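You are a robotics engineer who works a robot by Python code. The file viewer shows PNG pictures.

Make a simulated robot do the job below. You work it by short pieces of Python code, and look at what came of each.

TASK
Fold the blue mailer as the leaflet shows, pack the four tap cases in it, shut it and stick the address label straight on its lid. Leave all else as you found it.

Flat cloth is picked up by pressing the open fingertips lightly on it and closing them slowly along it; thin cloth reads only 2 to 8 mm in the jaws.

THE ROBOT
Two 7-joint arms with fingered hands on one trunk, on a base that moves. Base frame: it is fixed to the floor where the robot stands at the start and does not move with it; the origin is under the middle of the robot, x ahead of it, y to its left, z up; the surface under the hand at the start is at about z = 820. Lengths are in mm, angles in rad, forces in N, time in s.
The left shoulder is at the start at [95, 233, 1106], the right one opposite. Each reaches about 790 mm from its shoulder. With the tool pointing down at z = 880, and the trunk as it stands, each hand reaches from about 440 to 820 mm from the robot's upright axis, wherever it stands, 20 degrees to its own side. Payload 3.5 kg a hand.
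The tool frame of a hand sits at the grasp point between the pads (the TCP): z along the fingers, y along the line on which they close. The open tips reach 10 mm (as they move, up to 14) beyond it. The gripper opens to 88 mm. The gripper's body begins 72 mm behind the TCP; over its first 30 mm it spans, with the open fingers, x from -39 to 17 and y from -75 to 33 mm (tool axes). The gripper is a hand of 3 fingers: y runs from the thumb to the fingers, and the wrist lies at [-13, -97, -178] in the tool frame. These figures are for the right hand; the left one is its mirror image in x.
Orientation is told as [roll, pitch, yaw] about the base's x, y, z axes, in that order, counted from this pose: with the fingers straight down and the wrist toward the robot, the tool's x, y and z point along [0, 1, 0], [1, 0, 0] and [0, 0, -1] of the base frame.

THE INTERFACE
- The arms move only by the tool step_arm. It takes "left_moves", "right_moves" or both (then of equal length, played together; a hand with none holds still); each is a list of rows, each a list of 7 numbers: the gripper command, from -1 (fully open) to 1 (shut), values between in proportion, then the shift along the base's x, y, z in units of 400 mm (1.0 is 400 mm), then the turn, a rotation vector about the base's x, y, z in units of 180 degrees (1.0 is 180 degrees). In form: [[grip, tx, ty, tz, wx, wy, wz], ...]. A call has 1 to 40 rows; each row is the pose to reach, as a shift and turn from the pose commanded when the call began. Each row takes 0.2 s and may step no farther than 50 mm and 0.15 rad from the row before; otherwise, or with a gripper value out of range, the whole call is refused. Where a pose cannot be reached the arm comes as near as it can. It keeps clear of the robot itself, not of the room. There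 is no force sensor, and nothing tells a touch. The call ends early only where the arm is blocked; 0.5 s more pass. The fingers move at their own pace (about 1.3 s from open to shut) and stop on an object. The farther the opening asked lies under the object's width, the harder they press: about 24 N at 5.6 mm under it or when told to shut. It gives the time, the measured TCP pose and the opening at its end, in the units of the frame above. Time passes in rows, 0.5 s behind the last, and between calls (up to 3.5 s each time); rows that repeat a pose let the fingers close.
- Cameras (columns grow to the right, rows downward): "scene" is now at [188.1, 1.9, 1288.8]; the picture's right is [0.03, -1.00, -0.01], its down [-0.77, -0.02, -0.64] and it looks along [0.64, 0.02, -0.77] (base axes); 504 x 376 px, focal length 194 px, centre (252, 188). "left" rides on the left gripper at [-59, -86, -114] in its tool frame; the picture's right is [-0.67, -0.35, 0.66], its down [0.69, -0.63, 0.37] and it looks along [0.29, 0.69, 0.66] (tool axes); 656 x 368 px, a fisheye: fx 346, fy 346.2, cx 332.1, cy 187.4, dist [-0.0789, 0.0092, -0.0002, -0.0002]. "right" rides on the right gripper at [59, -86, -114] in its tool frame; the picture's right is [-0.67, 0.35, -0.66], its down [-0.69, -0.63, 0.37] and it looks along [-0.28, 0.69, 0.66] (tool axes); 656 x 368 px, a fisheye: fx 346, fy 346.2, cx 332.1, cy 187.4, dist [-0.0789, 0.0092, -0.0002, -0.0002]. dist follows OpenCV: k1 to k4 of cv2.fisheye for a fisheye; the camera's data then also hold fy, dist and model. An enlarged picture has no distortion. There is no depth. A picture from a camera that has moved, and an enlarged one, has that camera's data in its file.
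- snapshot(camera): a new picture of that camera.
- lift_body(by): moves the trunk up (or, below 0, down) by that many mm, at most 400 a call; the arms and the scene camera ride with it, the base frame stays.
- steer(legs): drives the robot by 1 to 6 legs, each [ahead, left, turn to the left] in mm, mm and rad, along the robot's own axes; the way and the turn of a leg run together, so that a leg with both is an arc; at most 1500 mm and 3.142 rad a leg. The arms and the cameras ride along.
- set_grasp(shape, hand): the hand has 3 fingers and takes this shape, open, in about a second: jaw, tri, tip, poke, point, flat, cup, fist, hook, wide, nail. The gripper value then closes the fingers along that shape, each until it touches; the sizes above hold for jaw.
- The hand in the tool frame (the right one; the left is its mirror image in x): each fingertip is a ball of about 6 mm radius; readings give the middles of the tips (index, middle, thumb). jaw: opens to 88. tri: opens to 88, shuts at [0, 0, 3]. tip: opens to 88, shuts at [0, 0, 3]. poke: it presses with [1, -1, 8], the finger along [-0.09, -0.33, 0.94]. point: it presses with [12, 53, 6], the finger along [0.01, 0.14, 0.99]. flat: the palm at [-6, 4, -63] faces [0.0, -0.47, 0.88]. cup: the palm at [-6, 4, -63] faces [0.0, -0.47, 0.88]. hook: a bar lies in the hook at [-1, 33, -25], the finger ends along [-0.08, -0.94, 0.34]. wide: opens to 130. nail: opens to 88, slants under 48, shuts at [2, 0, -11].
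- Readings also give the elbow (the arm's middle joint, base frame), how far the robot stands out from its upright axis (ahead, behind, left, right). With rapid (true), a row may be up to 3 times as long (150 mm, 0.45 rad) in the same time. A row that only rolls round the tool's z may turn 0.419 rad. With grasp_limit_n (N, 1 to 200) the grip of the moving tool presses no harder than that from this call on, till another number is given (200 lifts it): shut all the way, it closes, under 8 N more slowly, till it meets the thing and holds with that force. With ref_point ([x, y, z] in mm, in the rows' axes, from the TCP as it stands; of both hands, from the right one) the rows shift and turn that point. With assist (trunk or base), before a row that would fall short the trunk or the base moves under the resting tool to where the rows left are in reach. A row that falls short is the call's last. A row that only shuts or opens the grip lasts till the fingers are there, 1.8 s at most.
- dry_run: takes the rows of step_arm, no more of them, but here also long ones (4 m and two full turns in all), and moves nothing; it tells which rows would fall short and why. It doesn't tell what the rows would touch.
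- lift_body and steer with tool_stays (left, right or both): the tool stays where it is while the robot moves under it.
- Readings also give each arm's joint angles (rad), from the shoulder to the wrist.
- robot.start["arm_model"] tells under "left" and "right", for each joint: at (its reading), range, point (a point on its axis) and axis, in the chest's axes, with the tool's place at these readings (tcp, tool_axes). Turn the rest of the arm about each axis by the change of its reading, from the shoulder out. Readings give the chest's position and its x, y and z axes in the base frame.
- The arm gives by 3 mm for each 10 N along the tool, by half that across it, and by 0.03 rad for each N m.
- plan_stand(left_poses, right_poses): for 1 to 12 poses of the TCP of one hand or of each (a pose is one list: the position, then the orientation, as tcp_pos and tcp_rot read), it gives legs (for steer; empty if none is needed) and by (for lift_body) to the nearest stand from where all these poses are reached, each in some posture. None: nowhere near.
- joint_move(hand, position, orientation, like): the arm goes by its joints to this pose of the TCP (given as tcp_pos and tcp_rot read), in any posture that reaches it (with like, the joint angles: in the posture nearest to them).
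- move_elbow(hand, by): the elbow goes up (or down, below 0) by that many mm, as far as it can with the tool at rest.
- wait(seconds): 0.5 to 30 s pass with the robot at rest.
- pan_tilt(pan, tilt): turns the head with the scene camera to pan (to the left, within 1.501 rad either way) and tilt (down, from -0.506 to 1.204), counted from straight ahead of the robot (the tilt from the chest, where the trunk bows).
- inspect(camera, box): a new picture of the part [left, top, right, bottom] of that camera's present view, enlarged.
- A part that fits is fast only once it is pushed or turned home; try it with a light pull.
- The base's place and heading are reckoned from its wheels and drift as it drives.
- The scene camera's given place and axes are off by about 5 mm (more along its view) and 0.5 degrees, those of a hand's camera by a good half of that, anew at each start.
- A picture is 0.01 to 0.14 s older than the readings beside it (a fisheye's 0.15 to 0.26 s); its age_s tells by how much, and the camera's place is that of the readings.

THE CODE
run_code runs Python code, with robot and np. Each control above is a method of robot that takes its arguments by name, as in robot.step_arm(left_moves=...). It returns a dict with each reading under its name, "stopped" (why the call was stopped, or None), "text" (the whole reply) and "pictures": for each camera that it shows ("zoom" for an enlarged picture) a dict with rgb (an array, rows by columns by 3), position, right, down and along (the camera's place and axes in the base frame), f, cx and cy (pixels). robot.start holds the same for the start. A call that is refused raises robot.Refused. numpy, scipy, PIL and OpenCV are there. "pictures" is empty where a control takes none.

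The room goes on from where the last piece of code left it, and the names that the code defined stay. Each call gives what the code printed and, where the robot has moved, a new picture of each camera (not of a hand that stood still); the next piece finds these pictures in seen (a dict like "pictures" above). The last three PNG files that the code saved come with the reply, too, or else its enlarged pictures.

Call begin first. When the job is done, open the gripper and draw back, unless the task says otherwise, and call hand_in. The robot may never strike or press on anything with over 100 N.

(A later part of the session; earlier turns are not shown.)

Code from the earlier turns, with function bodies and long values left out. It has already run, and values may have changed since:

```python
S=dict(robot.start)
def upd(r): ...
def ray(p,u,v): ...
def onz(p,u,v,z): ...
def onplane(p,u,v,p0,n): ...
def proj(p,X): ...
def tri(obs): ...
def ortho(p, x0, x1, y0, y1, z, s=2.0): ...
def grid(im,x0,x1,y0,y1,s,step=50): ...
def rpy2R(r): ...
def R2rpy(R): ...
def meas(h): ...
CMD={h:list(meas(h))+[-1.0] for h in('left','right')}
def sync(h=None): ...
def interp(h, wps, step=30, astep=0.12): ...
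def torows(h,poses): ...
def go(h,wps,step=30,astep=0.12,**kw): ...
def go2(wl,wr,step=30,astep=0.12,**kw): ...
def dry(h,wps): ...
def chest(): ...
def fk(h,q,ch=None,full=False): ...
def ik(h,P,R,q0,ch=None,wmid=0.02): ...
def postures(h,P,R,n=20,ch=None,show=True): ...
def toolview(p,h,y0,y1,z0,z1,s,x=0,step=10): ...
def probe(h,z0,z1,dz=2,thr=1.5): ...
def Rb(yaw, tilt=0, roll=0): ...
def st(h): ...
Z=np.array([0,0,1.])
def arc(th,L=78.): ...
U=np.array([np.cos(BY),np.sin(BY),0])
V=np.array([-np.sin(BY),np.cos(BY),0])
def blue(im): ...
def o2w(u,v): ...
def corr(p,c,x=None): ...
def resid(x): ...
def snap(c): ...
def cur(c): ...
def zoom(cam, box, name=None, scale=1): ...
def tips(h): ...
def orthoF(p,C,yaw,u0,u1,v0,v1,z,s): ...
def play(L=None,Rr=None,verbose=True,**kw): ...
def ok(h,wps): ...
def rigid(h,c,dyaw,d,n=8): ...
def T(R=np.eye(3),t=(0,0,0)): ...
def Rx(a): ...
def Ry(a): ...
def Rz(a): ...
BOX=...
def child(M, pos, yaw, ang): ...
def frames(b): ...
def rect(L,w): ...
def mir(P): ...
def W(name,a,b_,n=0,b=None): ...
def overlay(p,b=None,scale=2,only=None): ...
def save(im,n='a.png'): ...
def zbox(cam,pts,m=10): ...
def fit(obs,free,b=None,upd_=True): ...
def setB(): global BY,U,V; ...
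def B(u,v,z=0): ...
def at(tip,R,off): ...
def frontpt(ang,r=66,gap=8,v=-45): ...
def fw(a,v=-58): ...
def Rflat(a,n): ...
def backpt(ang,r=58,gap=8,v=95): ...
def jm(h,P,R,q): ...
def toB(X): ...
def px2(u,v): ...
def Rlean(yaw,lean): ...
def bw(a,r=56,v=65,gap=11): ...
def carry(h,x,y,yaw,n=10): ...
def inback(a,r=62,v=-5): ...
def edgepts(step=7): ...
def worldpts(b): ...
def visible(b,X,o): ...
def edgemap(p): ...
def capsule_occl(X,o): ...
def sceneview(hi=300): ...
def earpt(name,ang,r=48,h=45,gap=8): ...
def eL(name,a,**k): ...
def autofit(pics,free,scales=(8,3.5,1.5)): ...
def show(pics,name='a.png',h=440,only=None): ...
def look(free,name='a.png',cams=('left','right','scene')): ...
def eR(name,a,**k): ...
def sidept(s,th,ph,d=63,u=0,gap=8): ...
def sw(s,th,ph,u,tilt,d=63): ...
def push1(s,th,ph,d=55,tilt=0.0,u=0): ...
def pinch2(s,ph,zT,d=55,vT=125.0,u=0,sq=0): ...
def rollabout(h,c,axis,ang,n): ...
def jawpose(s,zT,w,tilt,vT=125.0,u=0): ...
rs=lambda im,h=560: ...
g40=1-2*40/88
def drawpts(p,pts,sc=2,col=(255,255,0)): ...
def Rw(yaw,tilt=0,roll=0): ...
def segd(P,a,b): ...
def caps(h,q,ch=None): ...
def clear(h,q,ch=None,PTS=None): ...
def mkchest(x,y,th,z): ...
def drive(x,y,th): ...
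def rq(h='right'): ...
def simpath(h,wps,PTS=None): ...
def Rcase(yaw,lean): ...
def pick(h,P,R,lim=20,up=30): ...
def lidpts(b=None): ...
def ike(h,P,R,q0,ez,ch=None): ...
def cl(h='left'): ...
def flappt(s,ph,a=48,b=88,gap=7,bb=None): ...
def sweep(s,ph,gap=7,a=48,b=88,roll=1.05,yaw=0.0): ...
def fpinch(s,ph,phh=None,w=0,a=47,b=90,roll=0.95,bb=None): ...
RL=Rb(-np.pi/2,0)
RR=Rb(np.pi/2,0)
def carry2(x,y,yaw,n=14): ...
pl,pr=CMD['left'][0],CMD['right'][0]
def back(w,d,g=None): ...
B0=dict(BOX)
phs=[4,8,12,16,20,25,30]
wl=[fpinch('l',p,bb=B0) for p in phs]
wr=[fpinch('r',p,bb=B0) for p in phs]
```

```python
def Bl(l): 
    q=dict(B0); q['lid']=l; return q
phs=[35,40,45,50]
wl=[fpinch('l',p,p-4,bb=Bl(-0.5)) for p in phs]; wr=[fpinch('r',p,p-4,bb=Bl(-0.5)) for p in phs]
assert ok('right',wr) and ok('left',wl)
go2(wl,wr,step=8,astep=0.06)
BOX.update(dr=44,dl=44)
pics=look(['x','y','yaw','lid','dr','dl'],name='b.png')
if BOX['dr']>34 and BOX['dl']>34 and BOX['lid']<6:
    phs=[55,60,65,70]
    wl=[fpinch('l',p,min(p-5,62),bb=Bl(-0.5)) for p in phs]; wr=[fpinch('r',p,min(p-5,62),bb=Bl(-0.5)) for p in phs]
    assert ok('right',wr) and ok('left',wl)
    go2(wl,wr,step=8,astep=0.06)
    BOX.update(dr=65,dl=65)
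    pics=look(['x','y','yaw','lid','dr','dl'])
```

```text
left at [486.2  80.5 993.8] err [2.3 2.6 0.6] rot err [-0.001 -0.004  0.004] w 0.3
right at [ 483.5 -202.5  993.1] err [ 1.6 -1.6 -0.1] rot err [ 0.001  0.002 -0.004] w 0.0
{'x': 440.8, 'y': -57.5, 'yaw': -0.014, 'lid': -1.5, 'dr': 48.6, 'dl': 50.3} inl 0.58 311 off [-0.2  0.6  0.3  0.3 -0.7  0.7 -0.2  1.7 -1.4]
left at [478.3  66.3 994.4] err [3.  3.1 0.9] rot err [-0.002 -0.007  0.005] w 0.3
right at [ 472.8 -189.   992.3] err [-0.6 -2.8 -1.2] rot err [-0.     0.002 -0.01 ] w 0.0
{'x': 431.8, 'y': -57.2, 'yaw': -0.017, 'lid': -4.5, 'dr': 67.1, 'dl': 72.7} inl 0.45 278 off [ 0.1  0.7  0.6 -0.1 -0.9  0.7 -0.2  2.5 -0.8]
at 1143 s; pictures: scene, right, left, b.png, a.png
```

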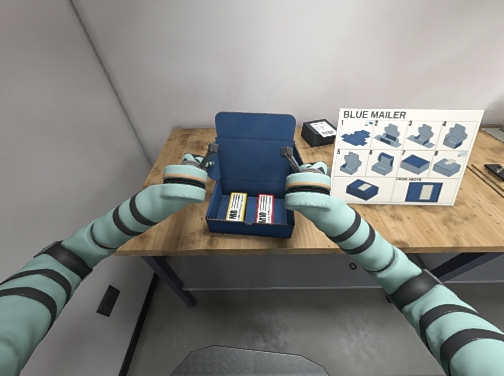

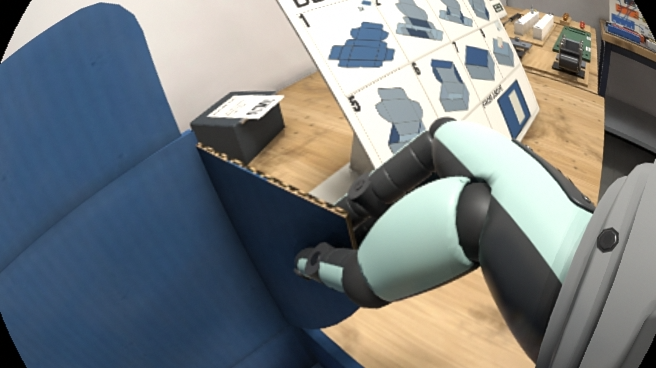

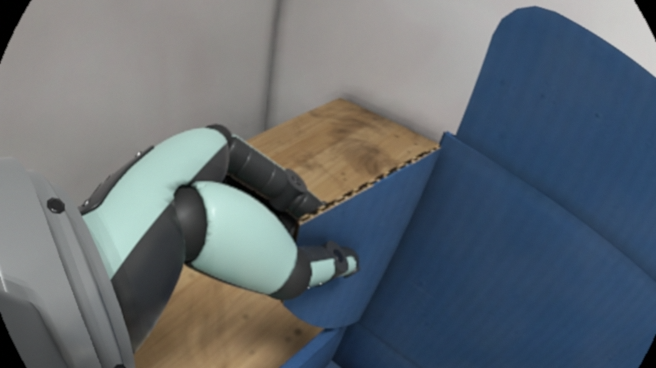

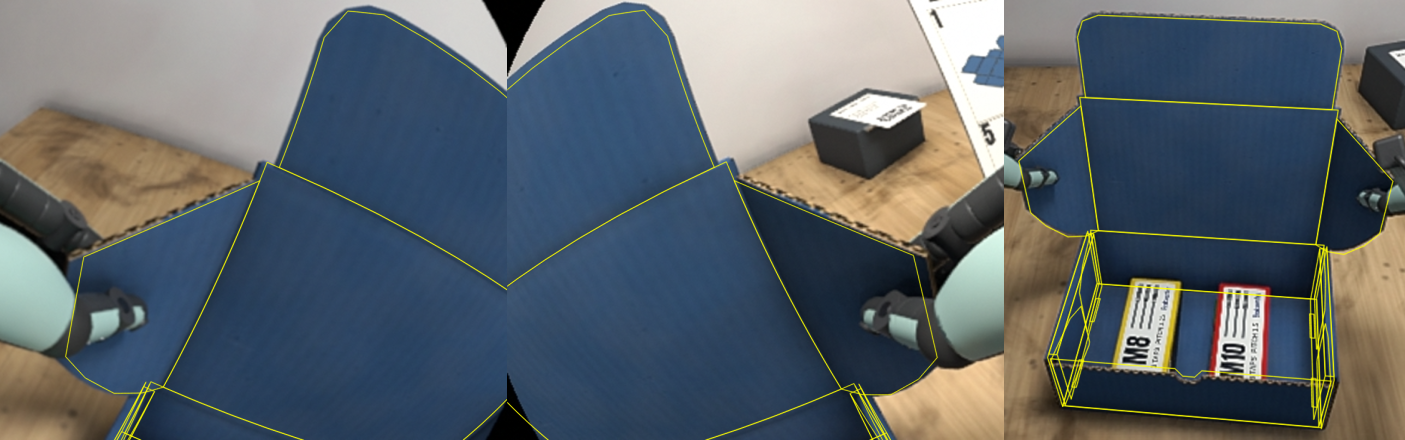

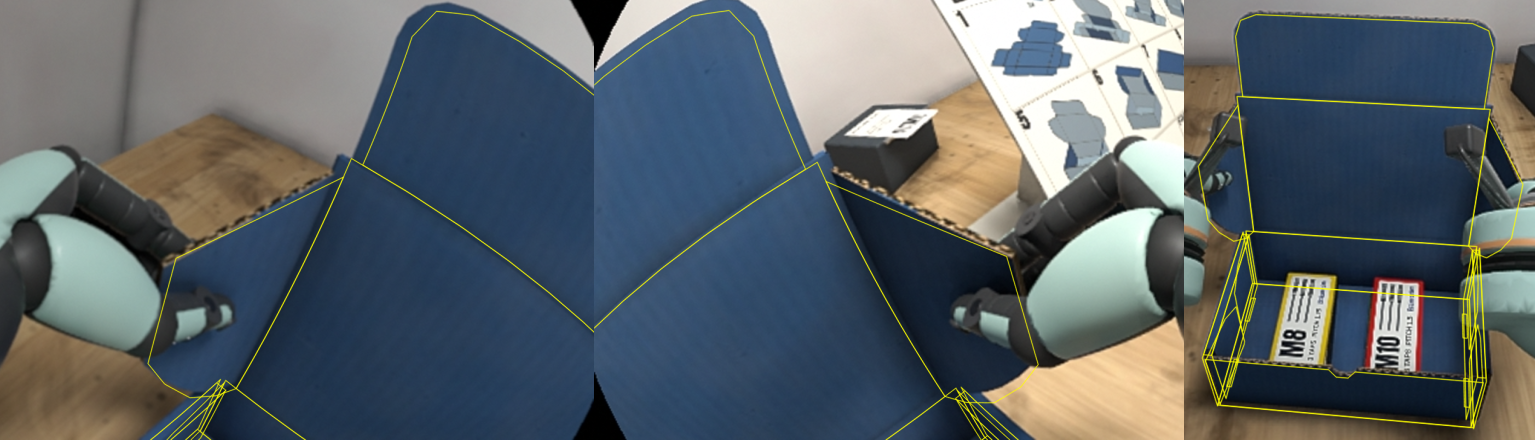

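```python
seq=[(70,62,3),(71,61,8),(72,60,14),(74,58,20),(77,56,26),(81,54,32),(86,52,38),(92,50,44),(98,48,48)]
wl=[fpinch('l',p,h,w,bb=Bl(-0.5)) for p,h,w in seq]; wr=[fpinch('r',p,h,w,bb=Bl(-0.5)) for p,h,w in seq]
assert ok('right',wr) and ok('left',wl)
go2(wl,wr,step=3,astep=0.06)
BOX.update(dr=96,dl=96,x=439,lid=-1); setB()
pics=look(['x','y','yaw','lid','dr','dl'])
print([np.round(toB(t),1) for t in tips('left')],[np.round(toB(t),1) for t in tips('right')])
```

```text
left at [453.9  26.4 995.5] err [1.3 1.1 0.2] rot err [-0.003  0.001  0.   ] w 47.6
right at [ 451.5 -146.9  995.3] err [-0.2  0.7 -0. ] rot err [-0.     0.005 -0.001] w 48.2
{'x': 438.5, 'y': -56.8, 'yaw': -0.008, 'lid': 0.2, 'dr': 98.6, 'dl': 110.2} inl 0.58 277 off [-0.   0.8 -0.4 -0.1 -0.8  0.5  1.7  0.9 -1.7]
[array([ 39.8, 103.6, 175.9]), array([ 32. , 107.5, 163.2]), array([ -4.6,  60.9, 171.6])] [array([  38.6, -109.6,  174.4]), array([  31.6, -114.2,  163.8]), array([ -4.4, -66.4, 171.1])]
at 1147 s; pictures: scene, right, left, a.png
```

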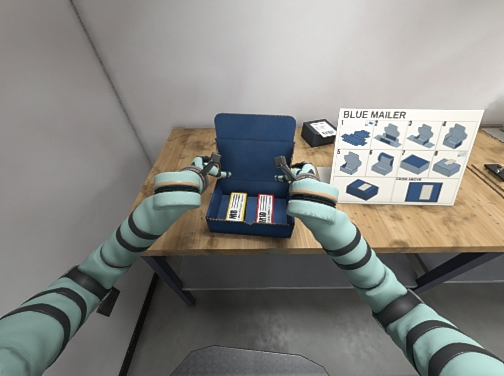

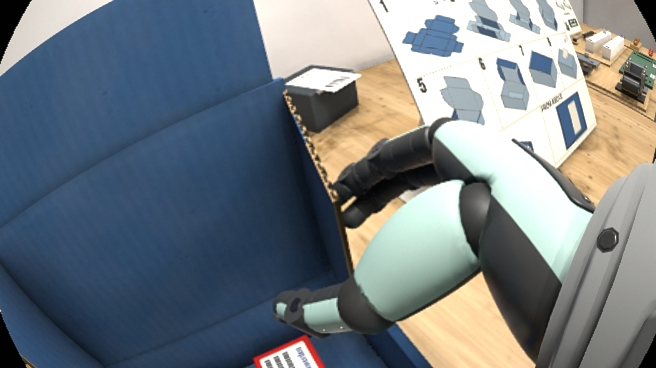

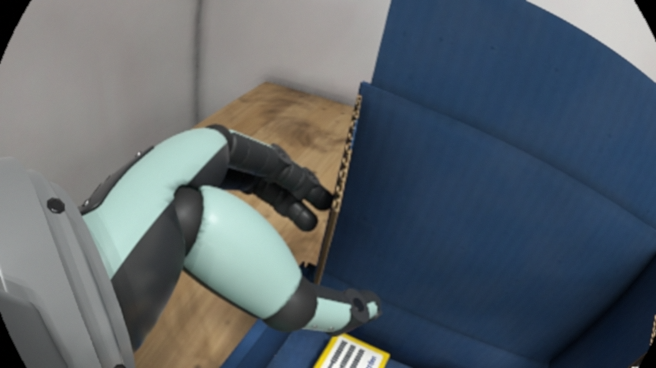

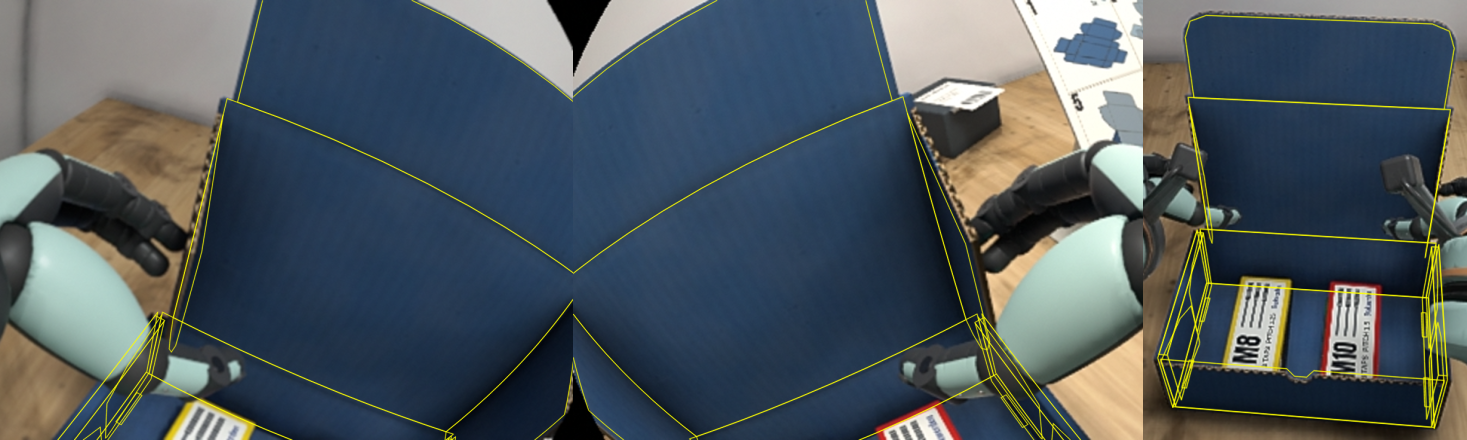

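```python
B0.update(y=-57.3)
go2([(None,None,None)],[fpinch('r',102,48,48,bb=Bl(-0.5))],step=3)
print([np.round(toB(t),1) for t in tips('left')],[np.round(toB(t),1) for t in tips('right')])
seq=[(95,47,48),(85,46,48),(75,45,48),(65,44,48),(55,42,48),(45,40,48),(35,38,48)]
wl=[fpinch('l',p,h,w,bb=Bl(-0.5)) for p,h,w in seq]; wr=[fpinch('r',p,h,w,bb=Bl(-0.5)) for p,h,w in seq]
assert ok('right',wr) and ok('left',wl)
go2(wl,wr,step=8,astep=0.06)
BOX.update(dr=58,dl=58); 
pics=look(['x','y','yaw','lid','dr','dl'])
```

```text
left at [454.   26.1 995.5] err [1.4 0.8 0.2] rot err [-0.003  0.001  0.   ] w 46.9
right at [ 451.7 -140.6  996.6] err [ 0.1 -0.1  1.3] rot err [-0.002  0.006 -0.004] w 48.0
[array([ 39.7, 100.4, 174.9]), array([ 32.1, 107.2, 163.2]), array([ -4.5,  60.6, 171.6])] [array([  37.6, -102.8,  176.7]), array([  31.9, -107.8,  165.1]), array([ -4.4, -60.2, 172.4])]
left at [476.4  76.7 993.5] err [ 0.5  1.7 -0.7] rot err [-0.003 -0.001  0.003] w 46.6
right at [ 473.6 -190.3  993.7] err [-0.5 -0.2 -0.5] rot err [-0.004  0.006 -0.007] w 48.0
{'x': 441.0, 'y': -57.0, 'yaw': -0.008, 'lid': -1.4, 'dr': 72.1, 'dl': 75.9} inl 0.58 308 off [ 0.   0.6  0.7  0.  -0.7  0.9 -0.5  1.6 -2.5]
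at 1152 s; pictures: scene, right, left, a.png
```

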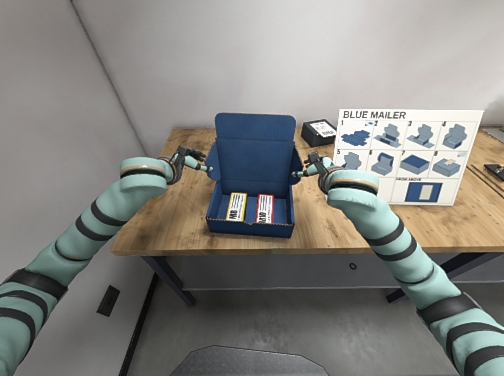

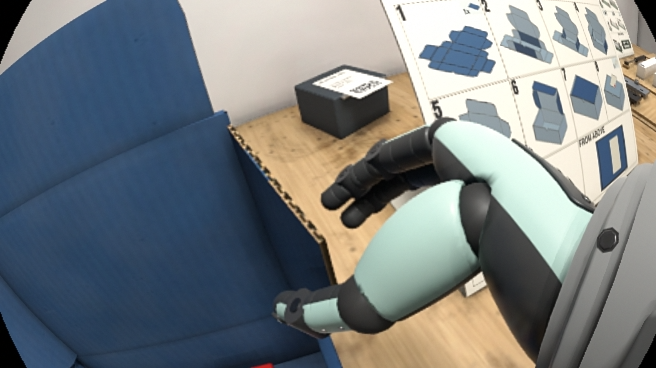

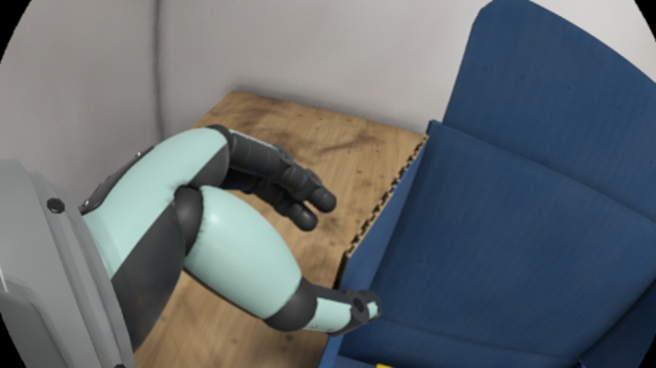

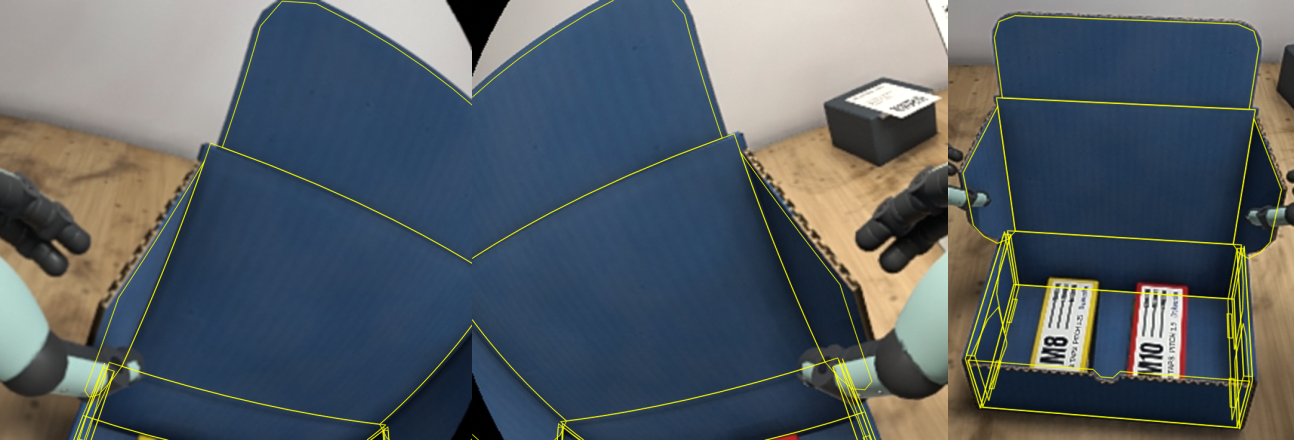

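```python
def off(h,d,g=None): 
    p,R,g0=CMD[h]; return (p+np.array(d),R,g0 if g is None else g)
wl=[back(off('left',-U*14),0),back(off('left',-U*14),60)]; wr=[back(off('right',-U*14),0),back(off('right',-U*14),60)]
go2(wl,wr,step=12)
def tpinch(th,lid=-3,lag=0,s=32,v=0,bb=None):
    q=dict(bb or BOX); q['tuck']=th; q['lid']=lid
    R=Rb(0,np.radians(th+lid+q['back']-90-lag)); return (W('tuck',s,0,0,q)+V*v-R@np.array([0,0,3.]),R,1.0)
wl=[(B(-30,215,230),Rb(-0.5,0,-0.6),-1)]
wr=[(B(-30,-170,290),Rb(-0.2,0,0.4),g40),(B(20,-60,340),Rb(0,0),g40),back(tpinch(0,-1),65,g40)]
assert ok('left',wl) and ok('right',wr)
go('left',wl,step=25); go('right',wr,step=28); cl('right')
pics=look(['x','y','yaw','lid','dr','dl'])
print(ok('right',[tpinch(0),tpinch(30),tpinch(60),tpinch(92,lag=8)]))
q=rq()
for th in(0,30,60,92):
    P,R,g=tpinch(th,lag=th/12); q,ep,er=ik('right',P,R,q,wmid=0.005); pts=fk('right',q,None,True)[2]
    print(th,np.round(toB(P)),np.round(q,2),round(ep),np.round(pts[3]),'wr',np.round(toB(pts[5])),'cam',np.round(toB(P+R@[59,-86,-114])))
```

```text
left at [ 432.3  114.1 1028.7] err [ 0.1  0.3 -0.4] rot err [-0.003 -0.001  0.003] w 46.6
right at [ 428.7 -227.2 1027.8] err [-1.   1.  -1.3] rot err [-0.003  0.005  0.   ] w 48.0
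left at [ 414.5  158.8 1051.5] err [ 1.8  0.6 -1. ] rot err [-0.001 -0.    -0.003] w 82.5
right at [ 533.6  -56.1 1145.8] err [1.6 1.7 0.2] rot err [-0.002  0.003  0.   ] w 40.2
[ 1.88  0.23 -0.68  0.82  1.47 -2.07  1.5 ] elb [270.2, -257.7, 1202.3] d 561 leaf [338, 329, 302, 370, 272, 251, 294] lid [277, 174, 103, 133, 81, 60, 33]
{'x': 436.7, 'y': -45.3, 'yaw': -0.014, 'lid': -0.6, 'dr': 72.2, 'dl': 81.3} inl 0.33 598 off [-1.3 -0.5 -0.4  1.1  1.1  0.2  2.1 -9.7 -0.2]
True
0 [ 94.  -0. 258.] [ 1.85  0.3  -1.03  0.89  1.62 -1.83  1.53] 0 [ 273. -273. 1194.] wr [ 13. -13. 443.] cam [ 18.  59. 379.]
30 [ 76.  -0. 255.] [ 1.71  0.45 -1.12  1.51  1.15 -1.84  1.95] 0 [ 281. -331. 1161.] wr [-81. -13. 382.] cam [-47.  59. 327.]
60 [ 62.  -0. 243.] [ 1.4   0.37 -1.09  1.73  0.41 -1.93  2.01] 0 [ 269. -338. 1062.] wr [-136.  -13.  283.] cam [-80.  59. 251.]
92 [ 56.  -0. 225.] [ 1.08  0.25 -1.08  1.59 -0.6  -1.61  2.01] 0 [ 222. -332.  964.] wr [-137.  -13.  163.] cam [-72.  59. 162.]
at 1160 s; pictures: scene, right, left, a.png
```

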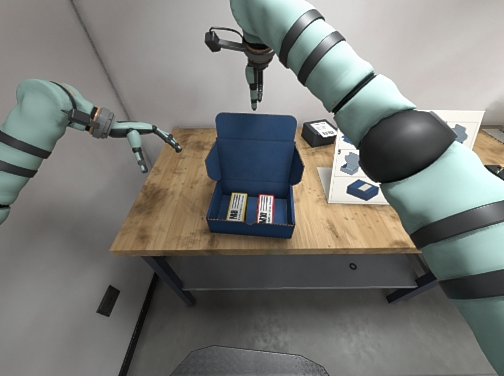

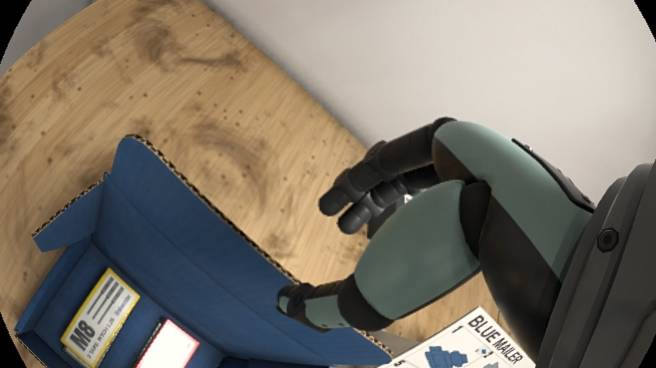

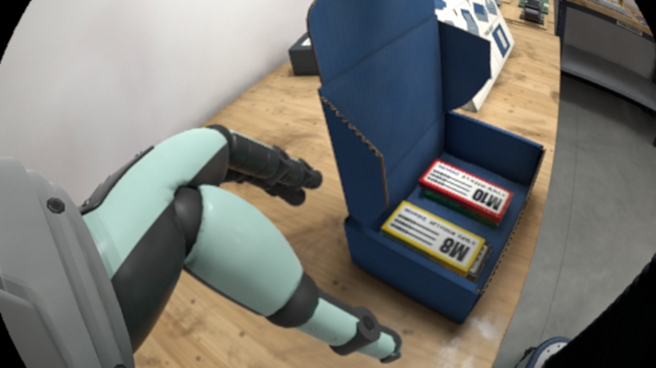

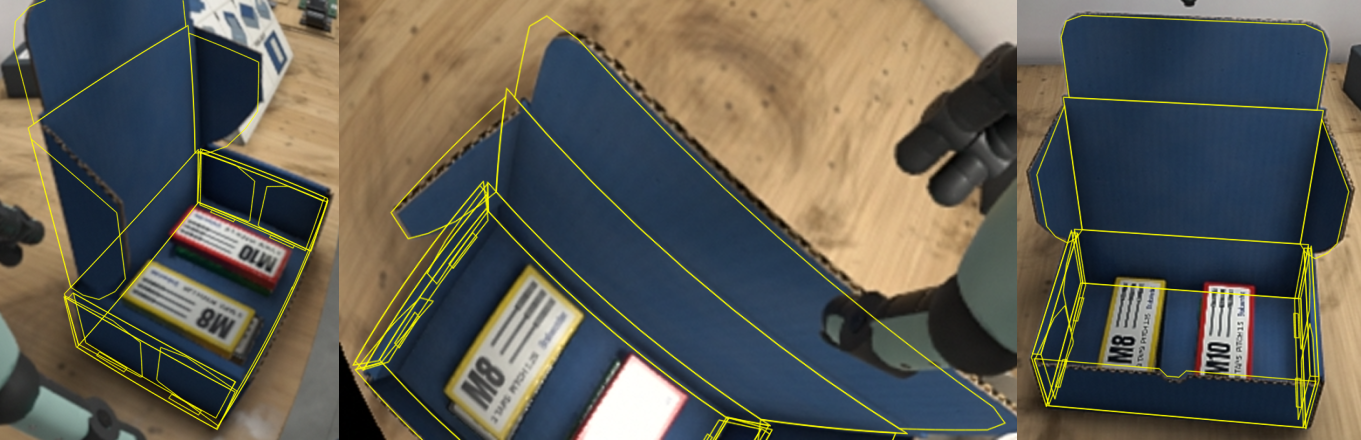

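```python
BOX.update(x=438,y=-57.3,yaw=-0.008,lid=0,dr=68,dl=70); setB()
allp=[B(-80,125,0),B(80,125,0),B(-80,-125,0),B(80,-125,0),B(85,135,295),B(85,-135,295),B(-80,125,80),B(-80,-125,80)]
zs=zbox('scene',allp,2); zl=zbox('left',allp,2); zr=snap('right')
pics=[zl,zr,zs]; autofit(pics,['x','y','yaw','lid','dr','dl'],scales=(3.5,1.5))
def ov(p,sc=2,only=None):
    q=dict(p); q['position']=p['position']-p.get('off',0); return overlay(q,scale=sc,only=only)
save(ov(zl,1.6),'a.png'); save(ov(zs,2.5),'b.png'); save(ov(zr,2),'c.png')
```

```text
{'x': 436.0, 'y': -56.0, 'yaw': -0.008, 'lid': -1.0, 'dr': 72.5, 'dl': 74.8} inl 0.47 607 off [-1.4 -0.7  1.4  1.1  0.8  0.   3.7 -0.4 -1.3]
at 1160 s; pictures: a.png, b.png, c.png
```

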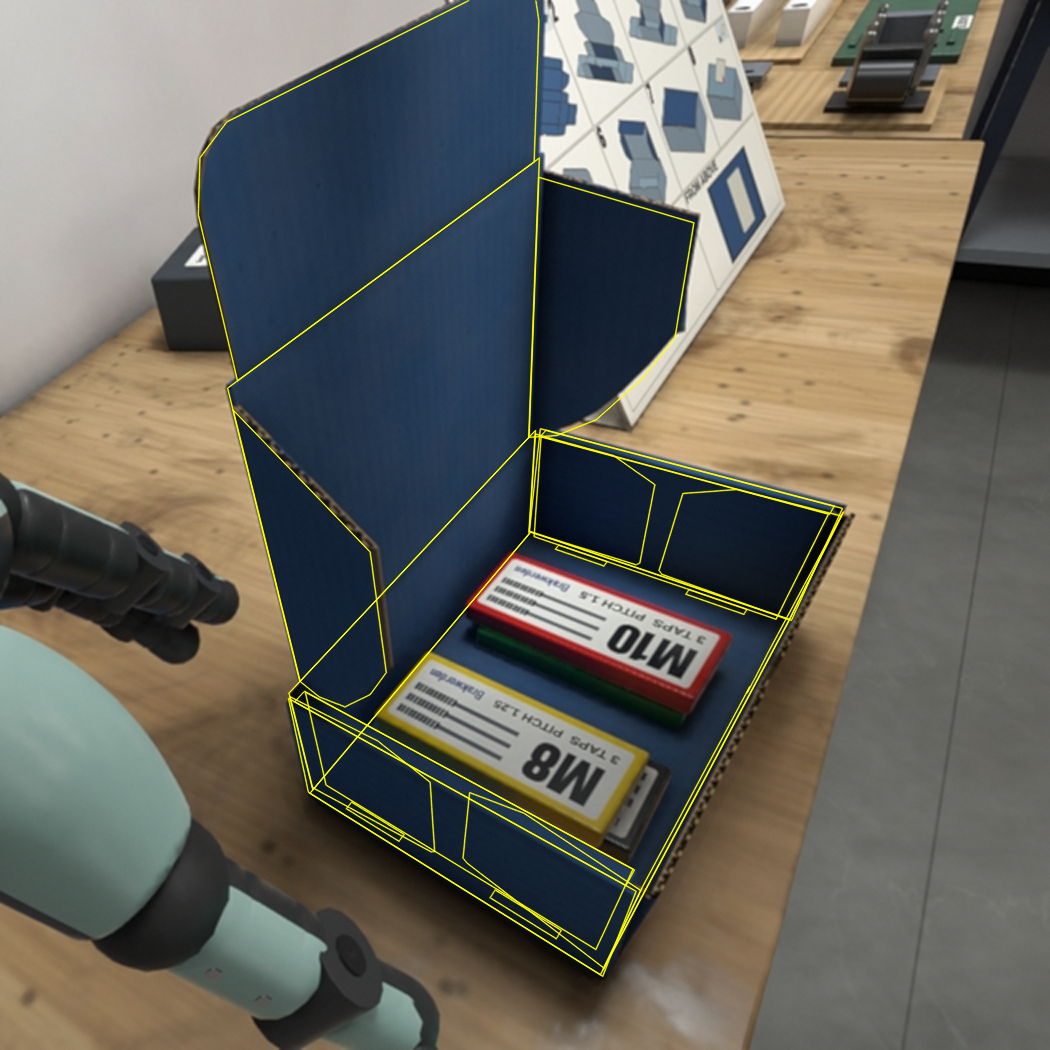

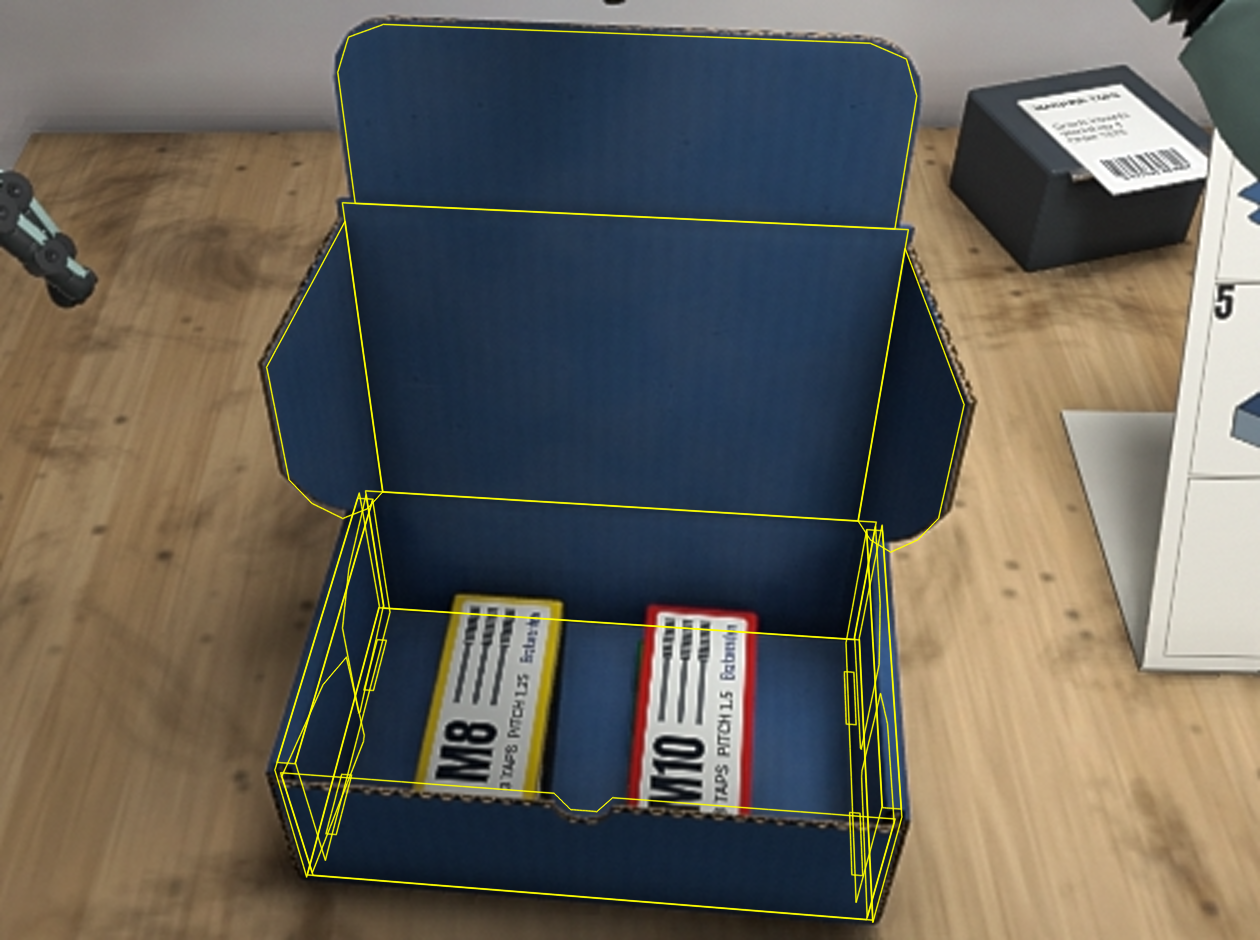

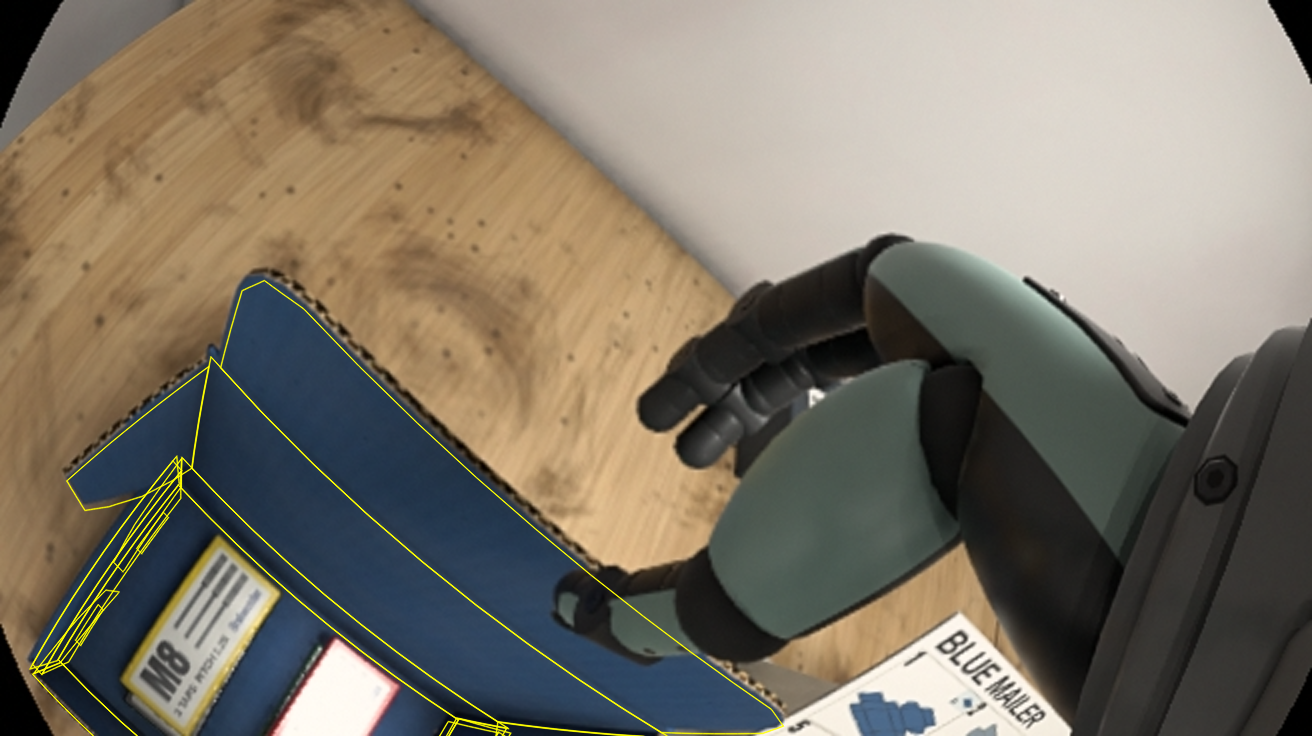

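```python
BOX.update(front=85.8); setB(); B1=dict(BOX)
go('right',[back(tpinch(0,-1,bb=B1),45,g40),back(tpinch(0,-1,bb=B1),0,g40)],step=14)
go('right',[(None,None,1.0)],grasp_limit_n=200)
ths=[5,10,15,20,25,30,35,40,45]
w=[tpinch(t,-1,lag=0,bb=B1) for t in ths]; assert ok('right',w)
go('right',w,step=8,astep=0.06)
BOX.update(tuck=42)
def look2(free,name='a.png',cams=('left','right','scene'),scales=(4,1.5)):
    pics=[sceneview() if c=='scene' else snap(c) for c in cams]; autofit(pics,free,scales=scales); show(pics,name); return pics
pics=look2(['x','yaw','lid','tuck'],scales=(8,3.5,1.5))
```

```text
right at [ 524.4  -56.3 1079.7] err [ 0.8  0.3 -1. ] rot err [-0.003 -0.    -0.   ] w 40.2
right at [ 524.7  -56.5 1079.2] err [ 1.1  0.1 -1.5] rot err [-0.003 -0.    -0.   ] w 0.0
right at [ 495.5  -56.1 1076.7] err [-2.9  0.3  4.9] rot err [0.002 0.006 0.004] w 0.0
{'x': 438.1, 'yaw': -0.002, 'lid': 3.4, 'tuck': 24.8} inl 0.39 433 off [ 0.2 -0.5 -0.1 -0.1 -0.7  0.6 -0.6 -0.6 -1.6]
at 1169 s; pictures: scene, right, a.png
```

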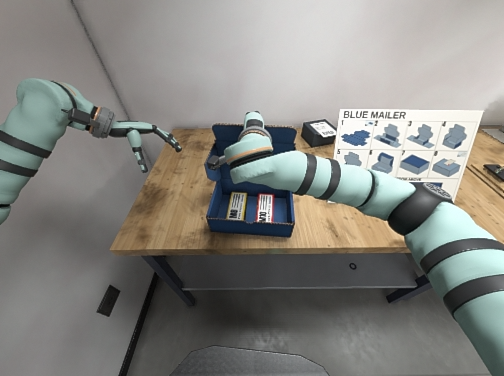

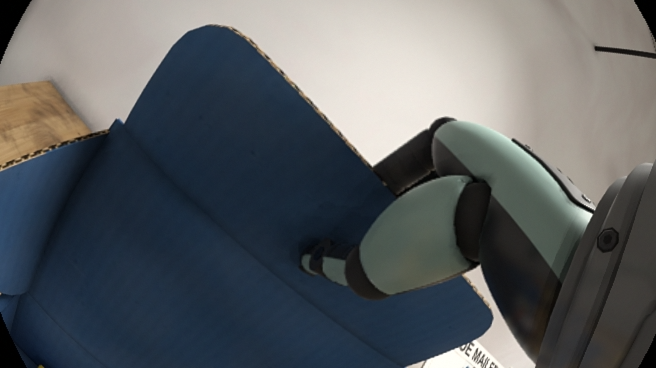

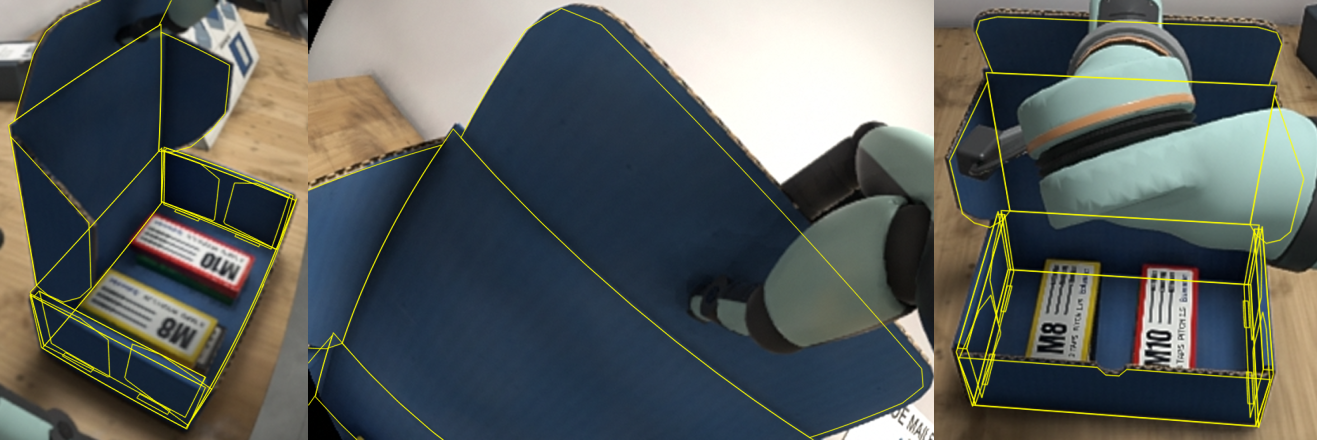

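```python
go('left',[(B(-10,215,300),None,None)],step=25)
ths=[50,55,60,65]
w=[tpinch(t,-1,lag=(t-45)*0.5,bb=B1) for t in ths]; assert ok('right',w)
go('right',w,step=8,astep=0.06)
BOX.update(tuck=55,lid=1)
pics=look2(['x','yaw','lid','tuck'],scales=(8,3.5,1.5))
```

```text
left at [ 427.8  161.  1123.2] err [-0.7  2.   0.7] rot err [-0.003  0.001  0.001] w 82.2
right at [ 485.9  -55.7 1070.2] err [-5.3  0.7  7.6] rot err [ 0.004 -0.006  0.   ] w 0.0
{'x': 440.8, 'yaw': 0.02, 'lid': 6.2, 'tuck': 35.1} inl 0.36 375 off [ 0.2 -0.2 -0.6 -0.1 -0.2  1.3 -0.7 -0.6 -1.5]
at 1172 s; pictures: scene, right, left, a.png
```

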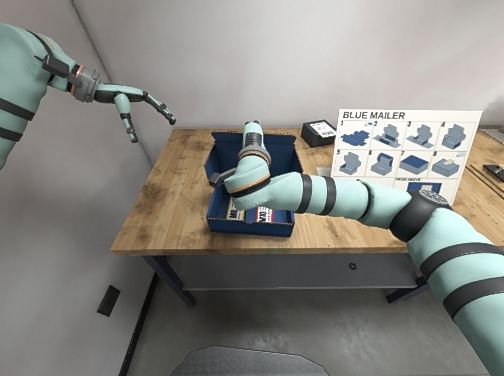

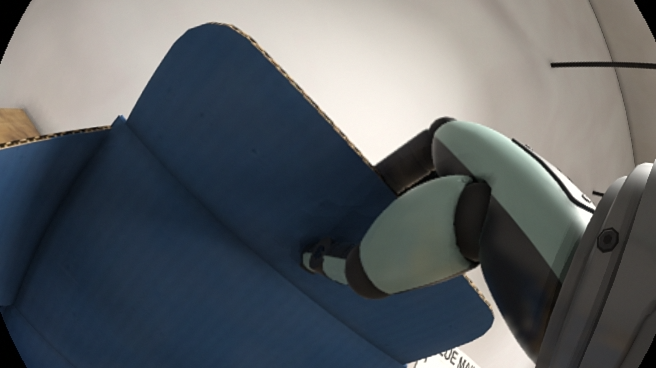

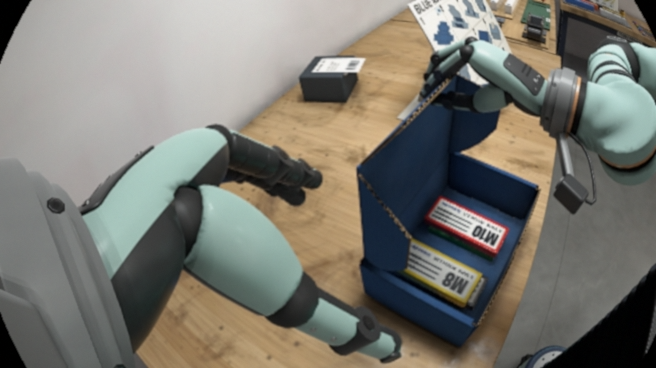

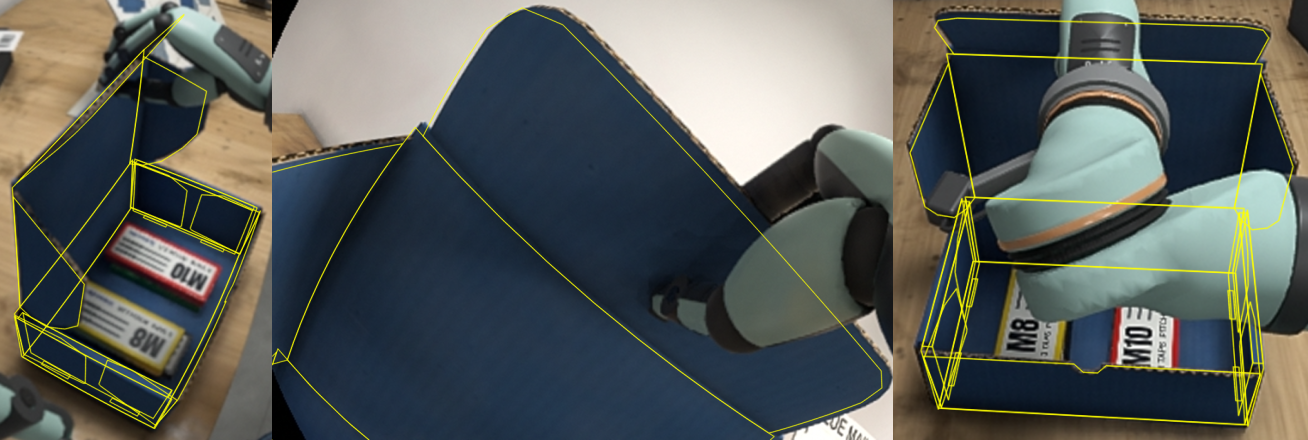

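```python
def T4(P,R): 
    M=np.eye(4); M[:3,:3]=R; M[:3,3]=P; return M
Bc=dict(BOX); Bc.update(x=438.5,y=-56.5,yaw=0.0,lid=4.5,tuck=37)
Pm,Rm=meas('right'); Trel=np.linalg.inv(frames(Bc)['tuck'])@T4(Pm,Rm); print(np.round(Trel,2))
def tg(th,lid):
    q=dict(Bc); q.update(tuck=th,lid=lid); M=frames(q)['tuck']@Trel; return (M[:3,3]-Z*1.5,M[:3,:3],1.0)
seq=[(42,3),(48,1),(54,-2),(60,-5)]
w=[tg(*s) for s in seq]; print([np.round(toB(x[0])) for x in w],toB(CMD['right'][0])); assert ok('right',w)
go('right',w,step=5,astep=0.05)
BOX.update(tuck=60,lid=-5,x=438.5,yaw=0); setB()
pics=look2(['x','yaw','lid','tuck'],scales=(8,3.5,1.5))
```

```text
[[ 0.    0.22 -0.97 34.36]
 [ 1.   -0.    0.    0.8 ]
 [-0.   -0.97 -0.22  3.34]
 [ 0.    0.    0.    1.  ]]
[array([ 48.,  -1., 245.]), array([ 51.,  -1., 243.]), array([ 58.,  -1., 241.]), array([ 64.,  -1., 239.])] [ 50.4  -1.5 240.1]
right at [ 502.9  -55.5 1065.3] err [-2.1  0.2  3.9] rot err [-0.    -0.004 -0.004] w 0.0
{'x': 441.0, 'yaw': 0.0, 'lid': -3.7, 'tuck': 59.7} inl 0.38 377 off [-0.2 -0.7  0.5  0.   0.1  1.   3.5  0.3 -3.5]
at 1174 s; pictures: scene, right, a.png
```

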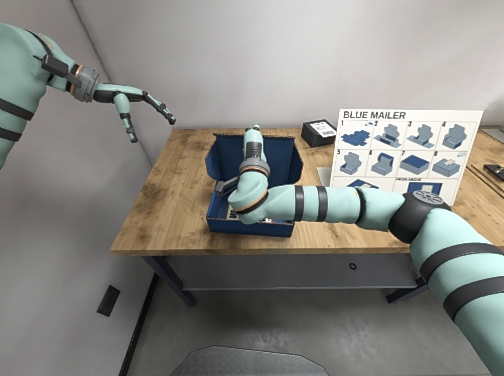

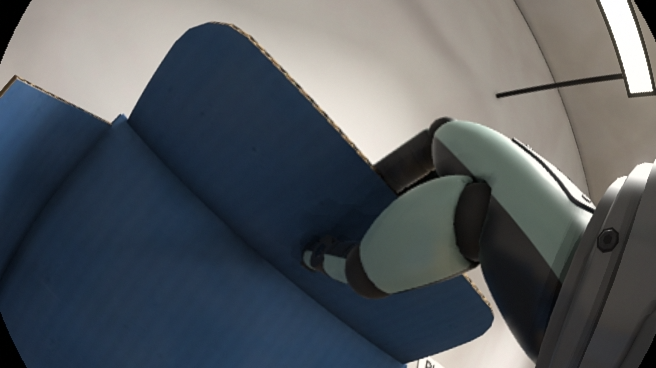

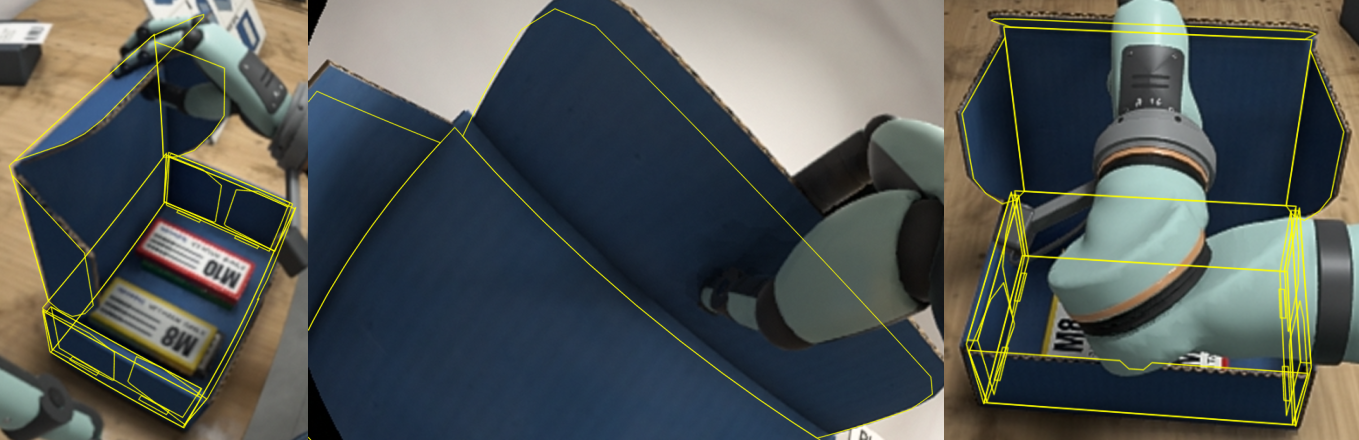

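```python
seq=[(66,-8),(72,-11),(78,-14),(85,-17)]
w=[tg(*s) for s in seq]; w=[(x[0]+Z*1.5,x[1],x[2]) for x in w]
FW=np.array([B(-80,v,79) for v in range(-118,119,8)]+[B(u,v,79) for u in range(-80,80,10) for v in(-115,115)])
simpath('right',w,FW); assert ok('right',w)
go('right',w[:2],step=5,astep=0.05); print(clear('right',rq(),None,FW),S['right_elbow'])
if min(clear('right',rq(),None,FW).values())>22:
    go('right',w[2:],step=5,astep=0.05); print(clear('right',rq(),None,FW),S['right_elbow']); BOX.update(tuck=85,lid=-16)
else: BOX.update(tuck=72,lid=-10)
pics=look2(['x','yaw','lid','tuck'],scales=(8,3.5,1.5))
```

```text
sim [ 1.12  0.26 -1.04  1.46 -0.62 -1.48  2.05] 0.0 {'up': 162, 'fore': 37, 'wr': 39, 'cam': 67, 'hand': 106, 'fing': 192, 'th': 133}
right at [ 516.   -55.3 1061.3] err [-2.4  0.4  4.3] rot err [ 0.004 -0.001 -0.005] w 0.0
{'up': 198, 'fore': 81, 'wr': 83, 'cam': 89, 'hand': 129, 'fing': 204, 'th': 144} [270.1, -348.4, 1063.6]
right at [ 530.9  -55.5 1052.3] err [-0.6  0.2  3.4] rot err [-0.001 -0.006 -0.004] w 0.0
{'up': 188, 'fore': 44, 'wr': 46, 'cam': 71, 'hand': 111, 'fing': 196, 'th': 138} [266.1, -340.5, 1057.7]
{'x': 440.9, 'yaw': -0.002, 'lid': -13.6, 'tuck': 78.7} inl 0.44 343 off [-0.2 -0.1 -0.2 -0.1 -0.4  1.4  4.4  0.7 -1.4]
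at 1176 s; pictures: scene, right, a.png
```

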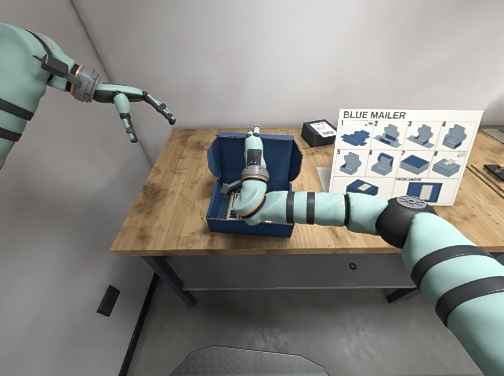

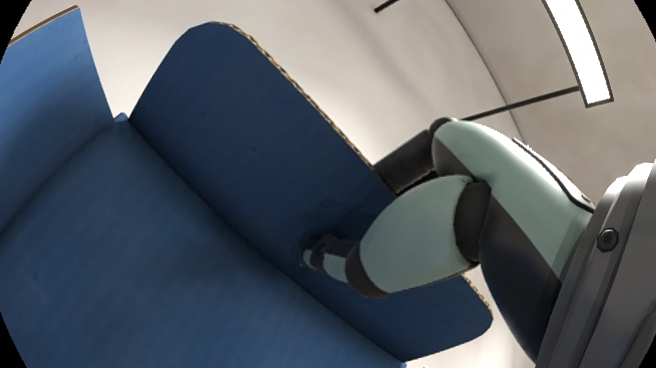

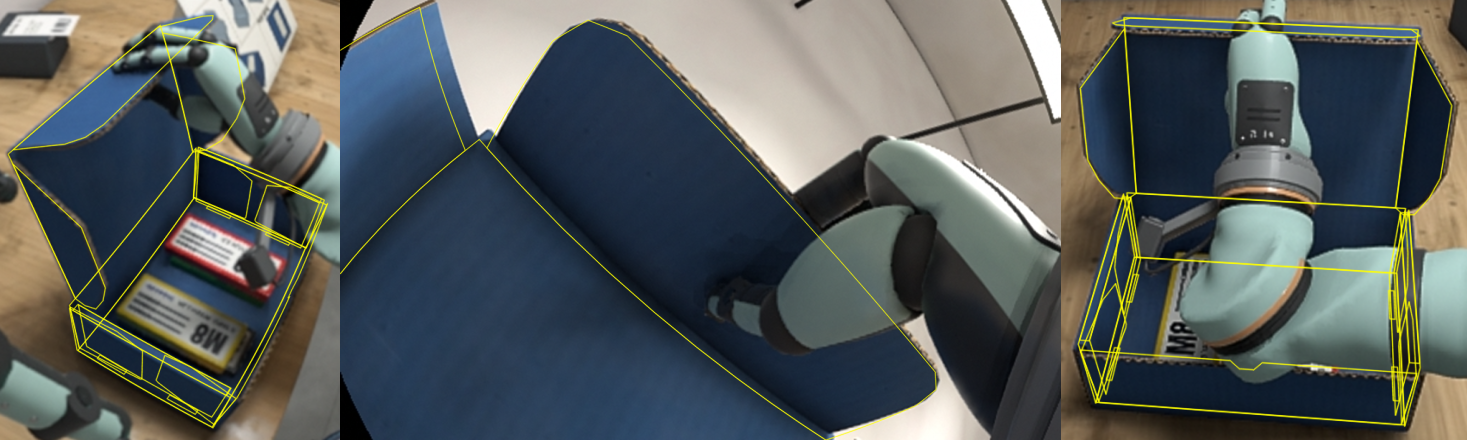

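```python
def tg2(th,lid): x=tg(th,lid); return (x[0]+Z*2.5,x[1],x[2])
go('right',[tg2(90,-17)],step=5,astep=0.05); print(clear('right',rq(),None,FW))
go('right',[tg2(*s) for s in[(82,-13),(74,-9),(66,-5),(57,-1)]],step=6,astep=0.06)
go('right',[(None,None,g40)])
p,R,g=CMD['right']
go('right',[(p-R[:,2]*65,R,g40),(p-R[:,2]*80-V*120,R,g40)],step=20)
BOX.update(tuck=55,lid=0)
pics=look2(['x','y','yaw','lid','tuck'],scales=(6,3,1.5))
```

```text
right at [ 528.9  -55.  1051.1] err [-1.8  0.7  4.1] rot err [ 0.005 -0.007 -0.001] w 0.0
{'up': 182, 'fore': 25, 'wr': 27, 'cam': 62, 'hand': 100, 'fing': 188, 'th': 136}
right at [ 493.4  -56.3 1064.4] err [-1.2 -0.6  0.2] rot err [-0.002 -0.005  0.005] w 0.0
right at [ 495.5  -55.4 1062.9] err [ 0.9  0.3 -1.3] rot err [-0.001 -0.002  0.001] w 39.8
right at [ 422.3 -174.9 1093.6] err [ 1.5  0.9 -2.1] rot err [-0.001 -0.002  0.003] w 39.7
{'x': 441.5, 'y': -57.0, 'yaw': 0.001, 'lid': -2.6, 'tuck': 54.9} inl 0.48 477 off [ 0.4  0.2 -0.5 -0.2 -0.2  2.6 -2.7  0.6 -3.6]
at 1184 s; pictures: scene, right, a.png
```

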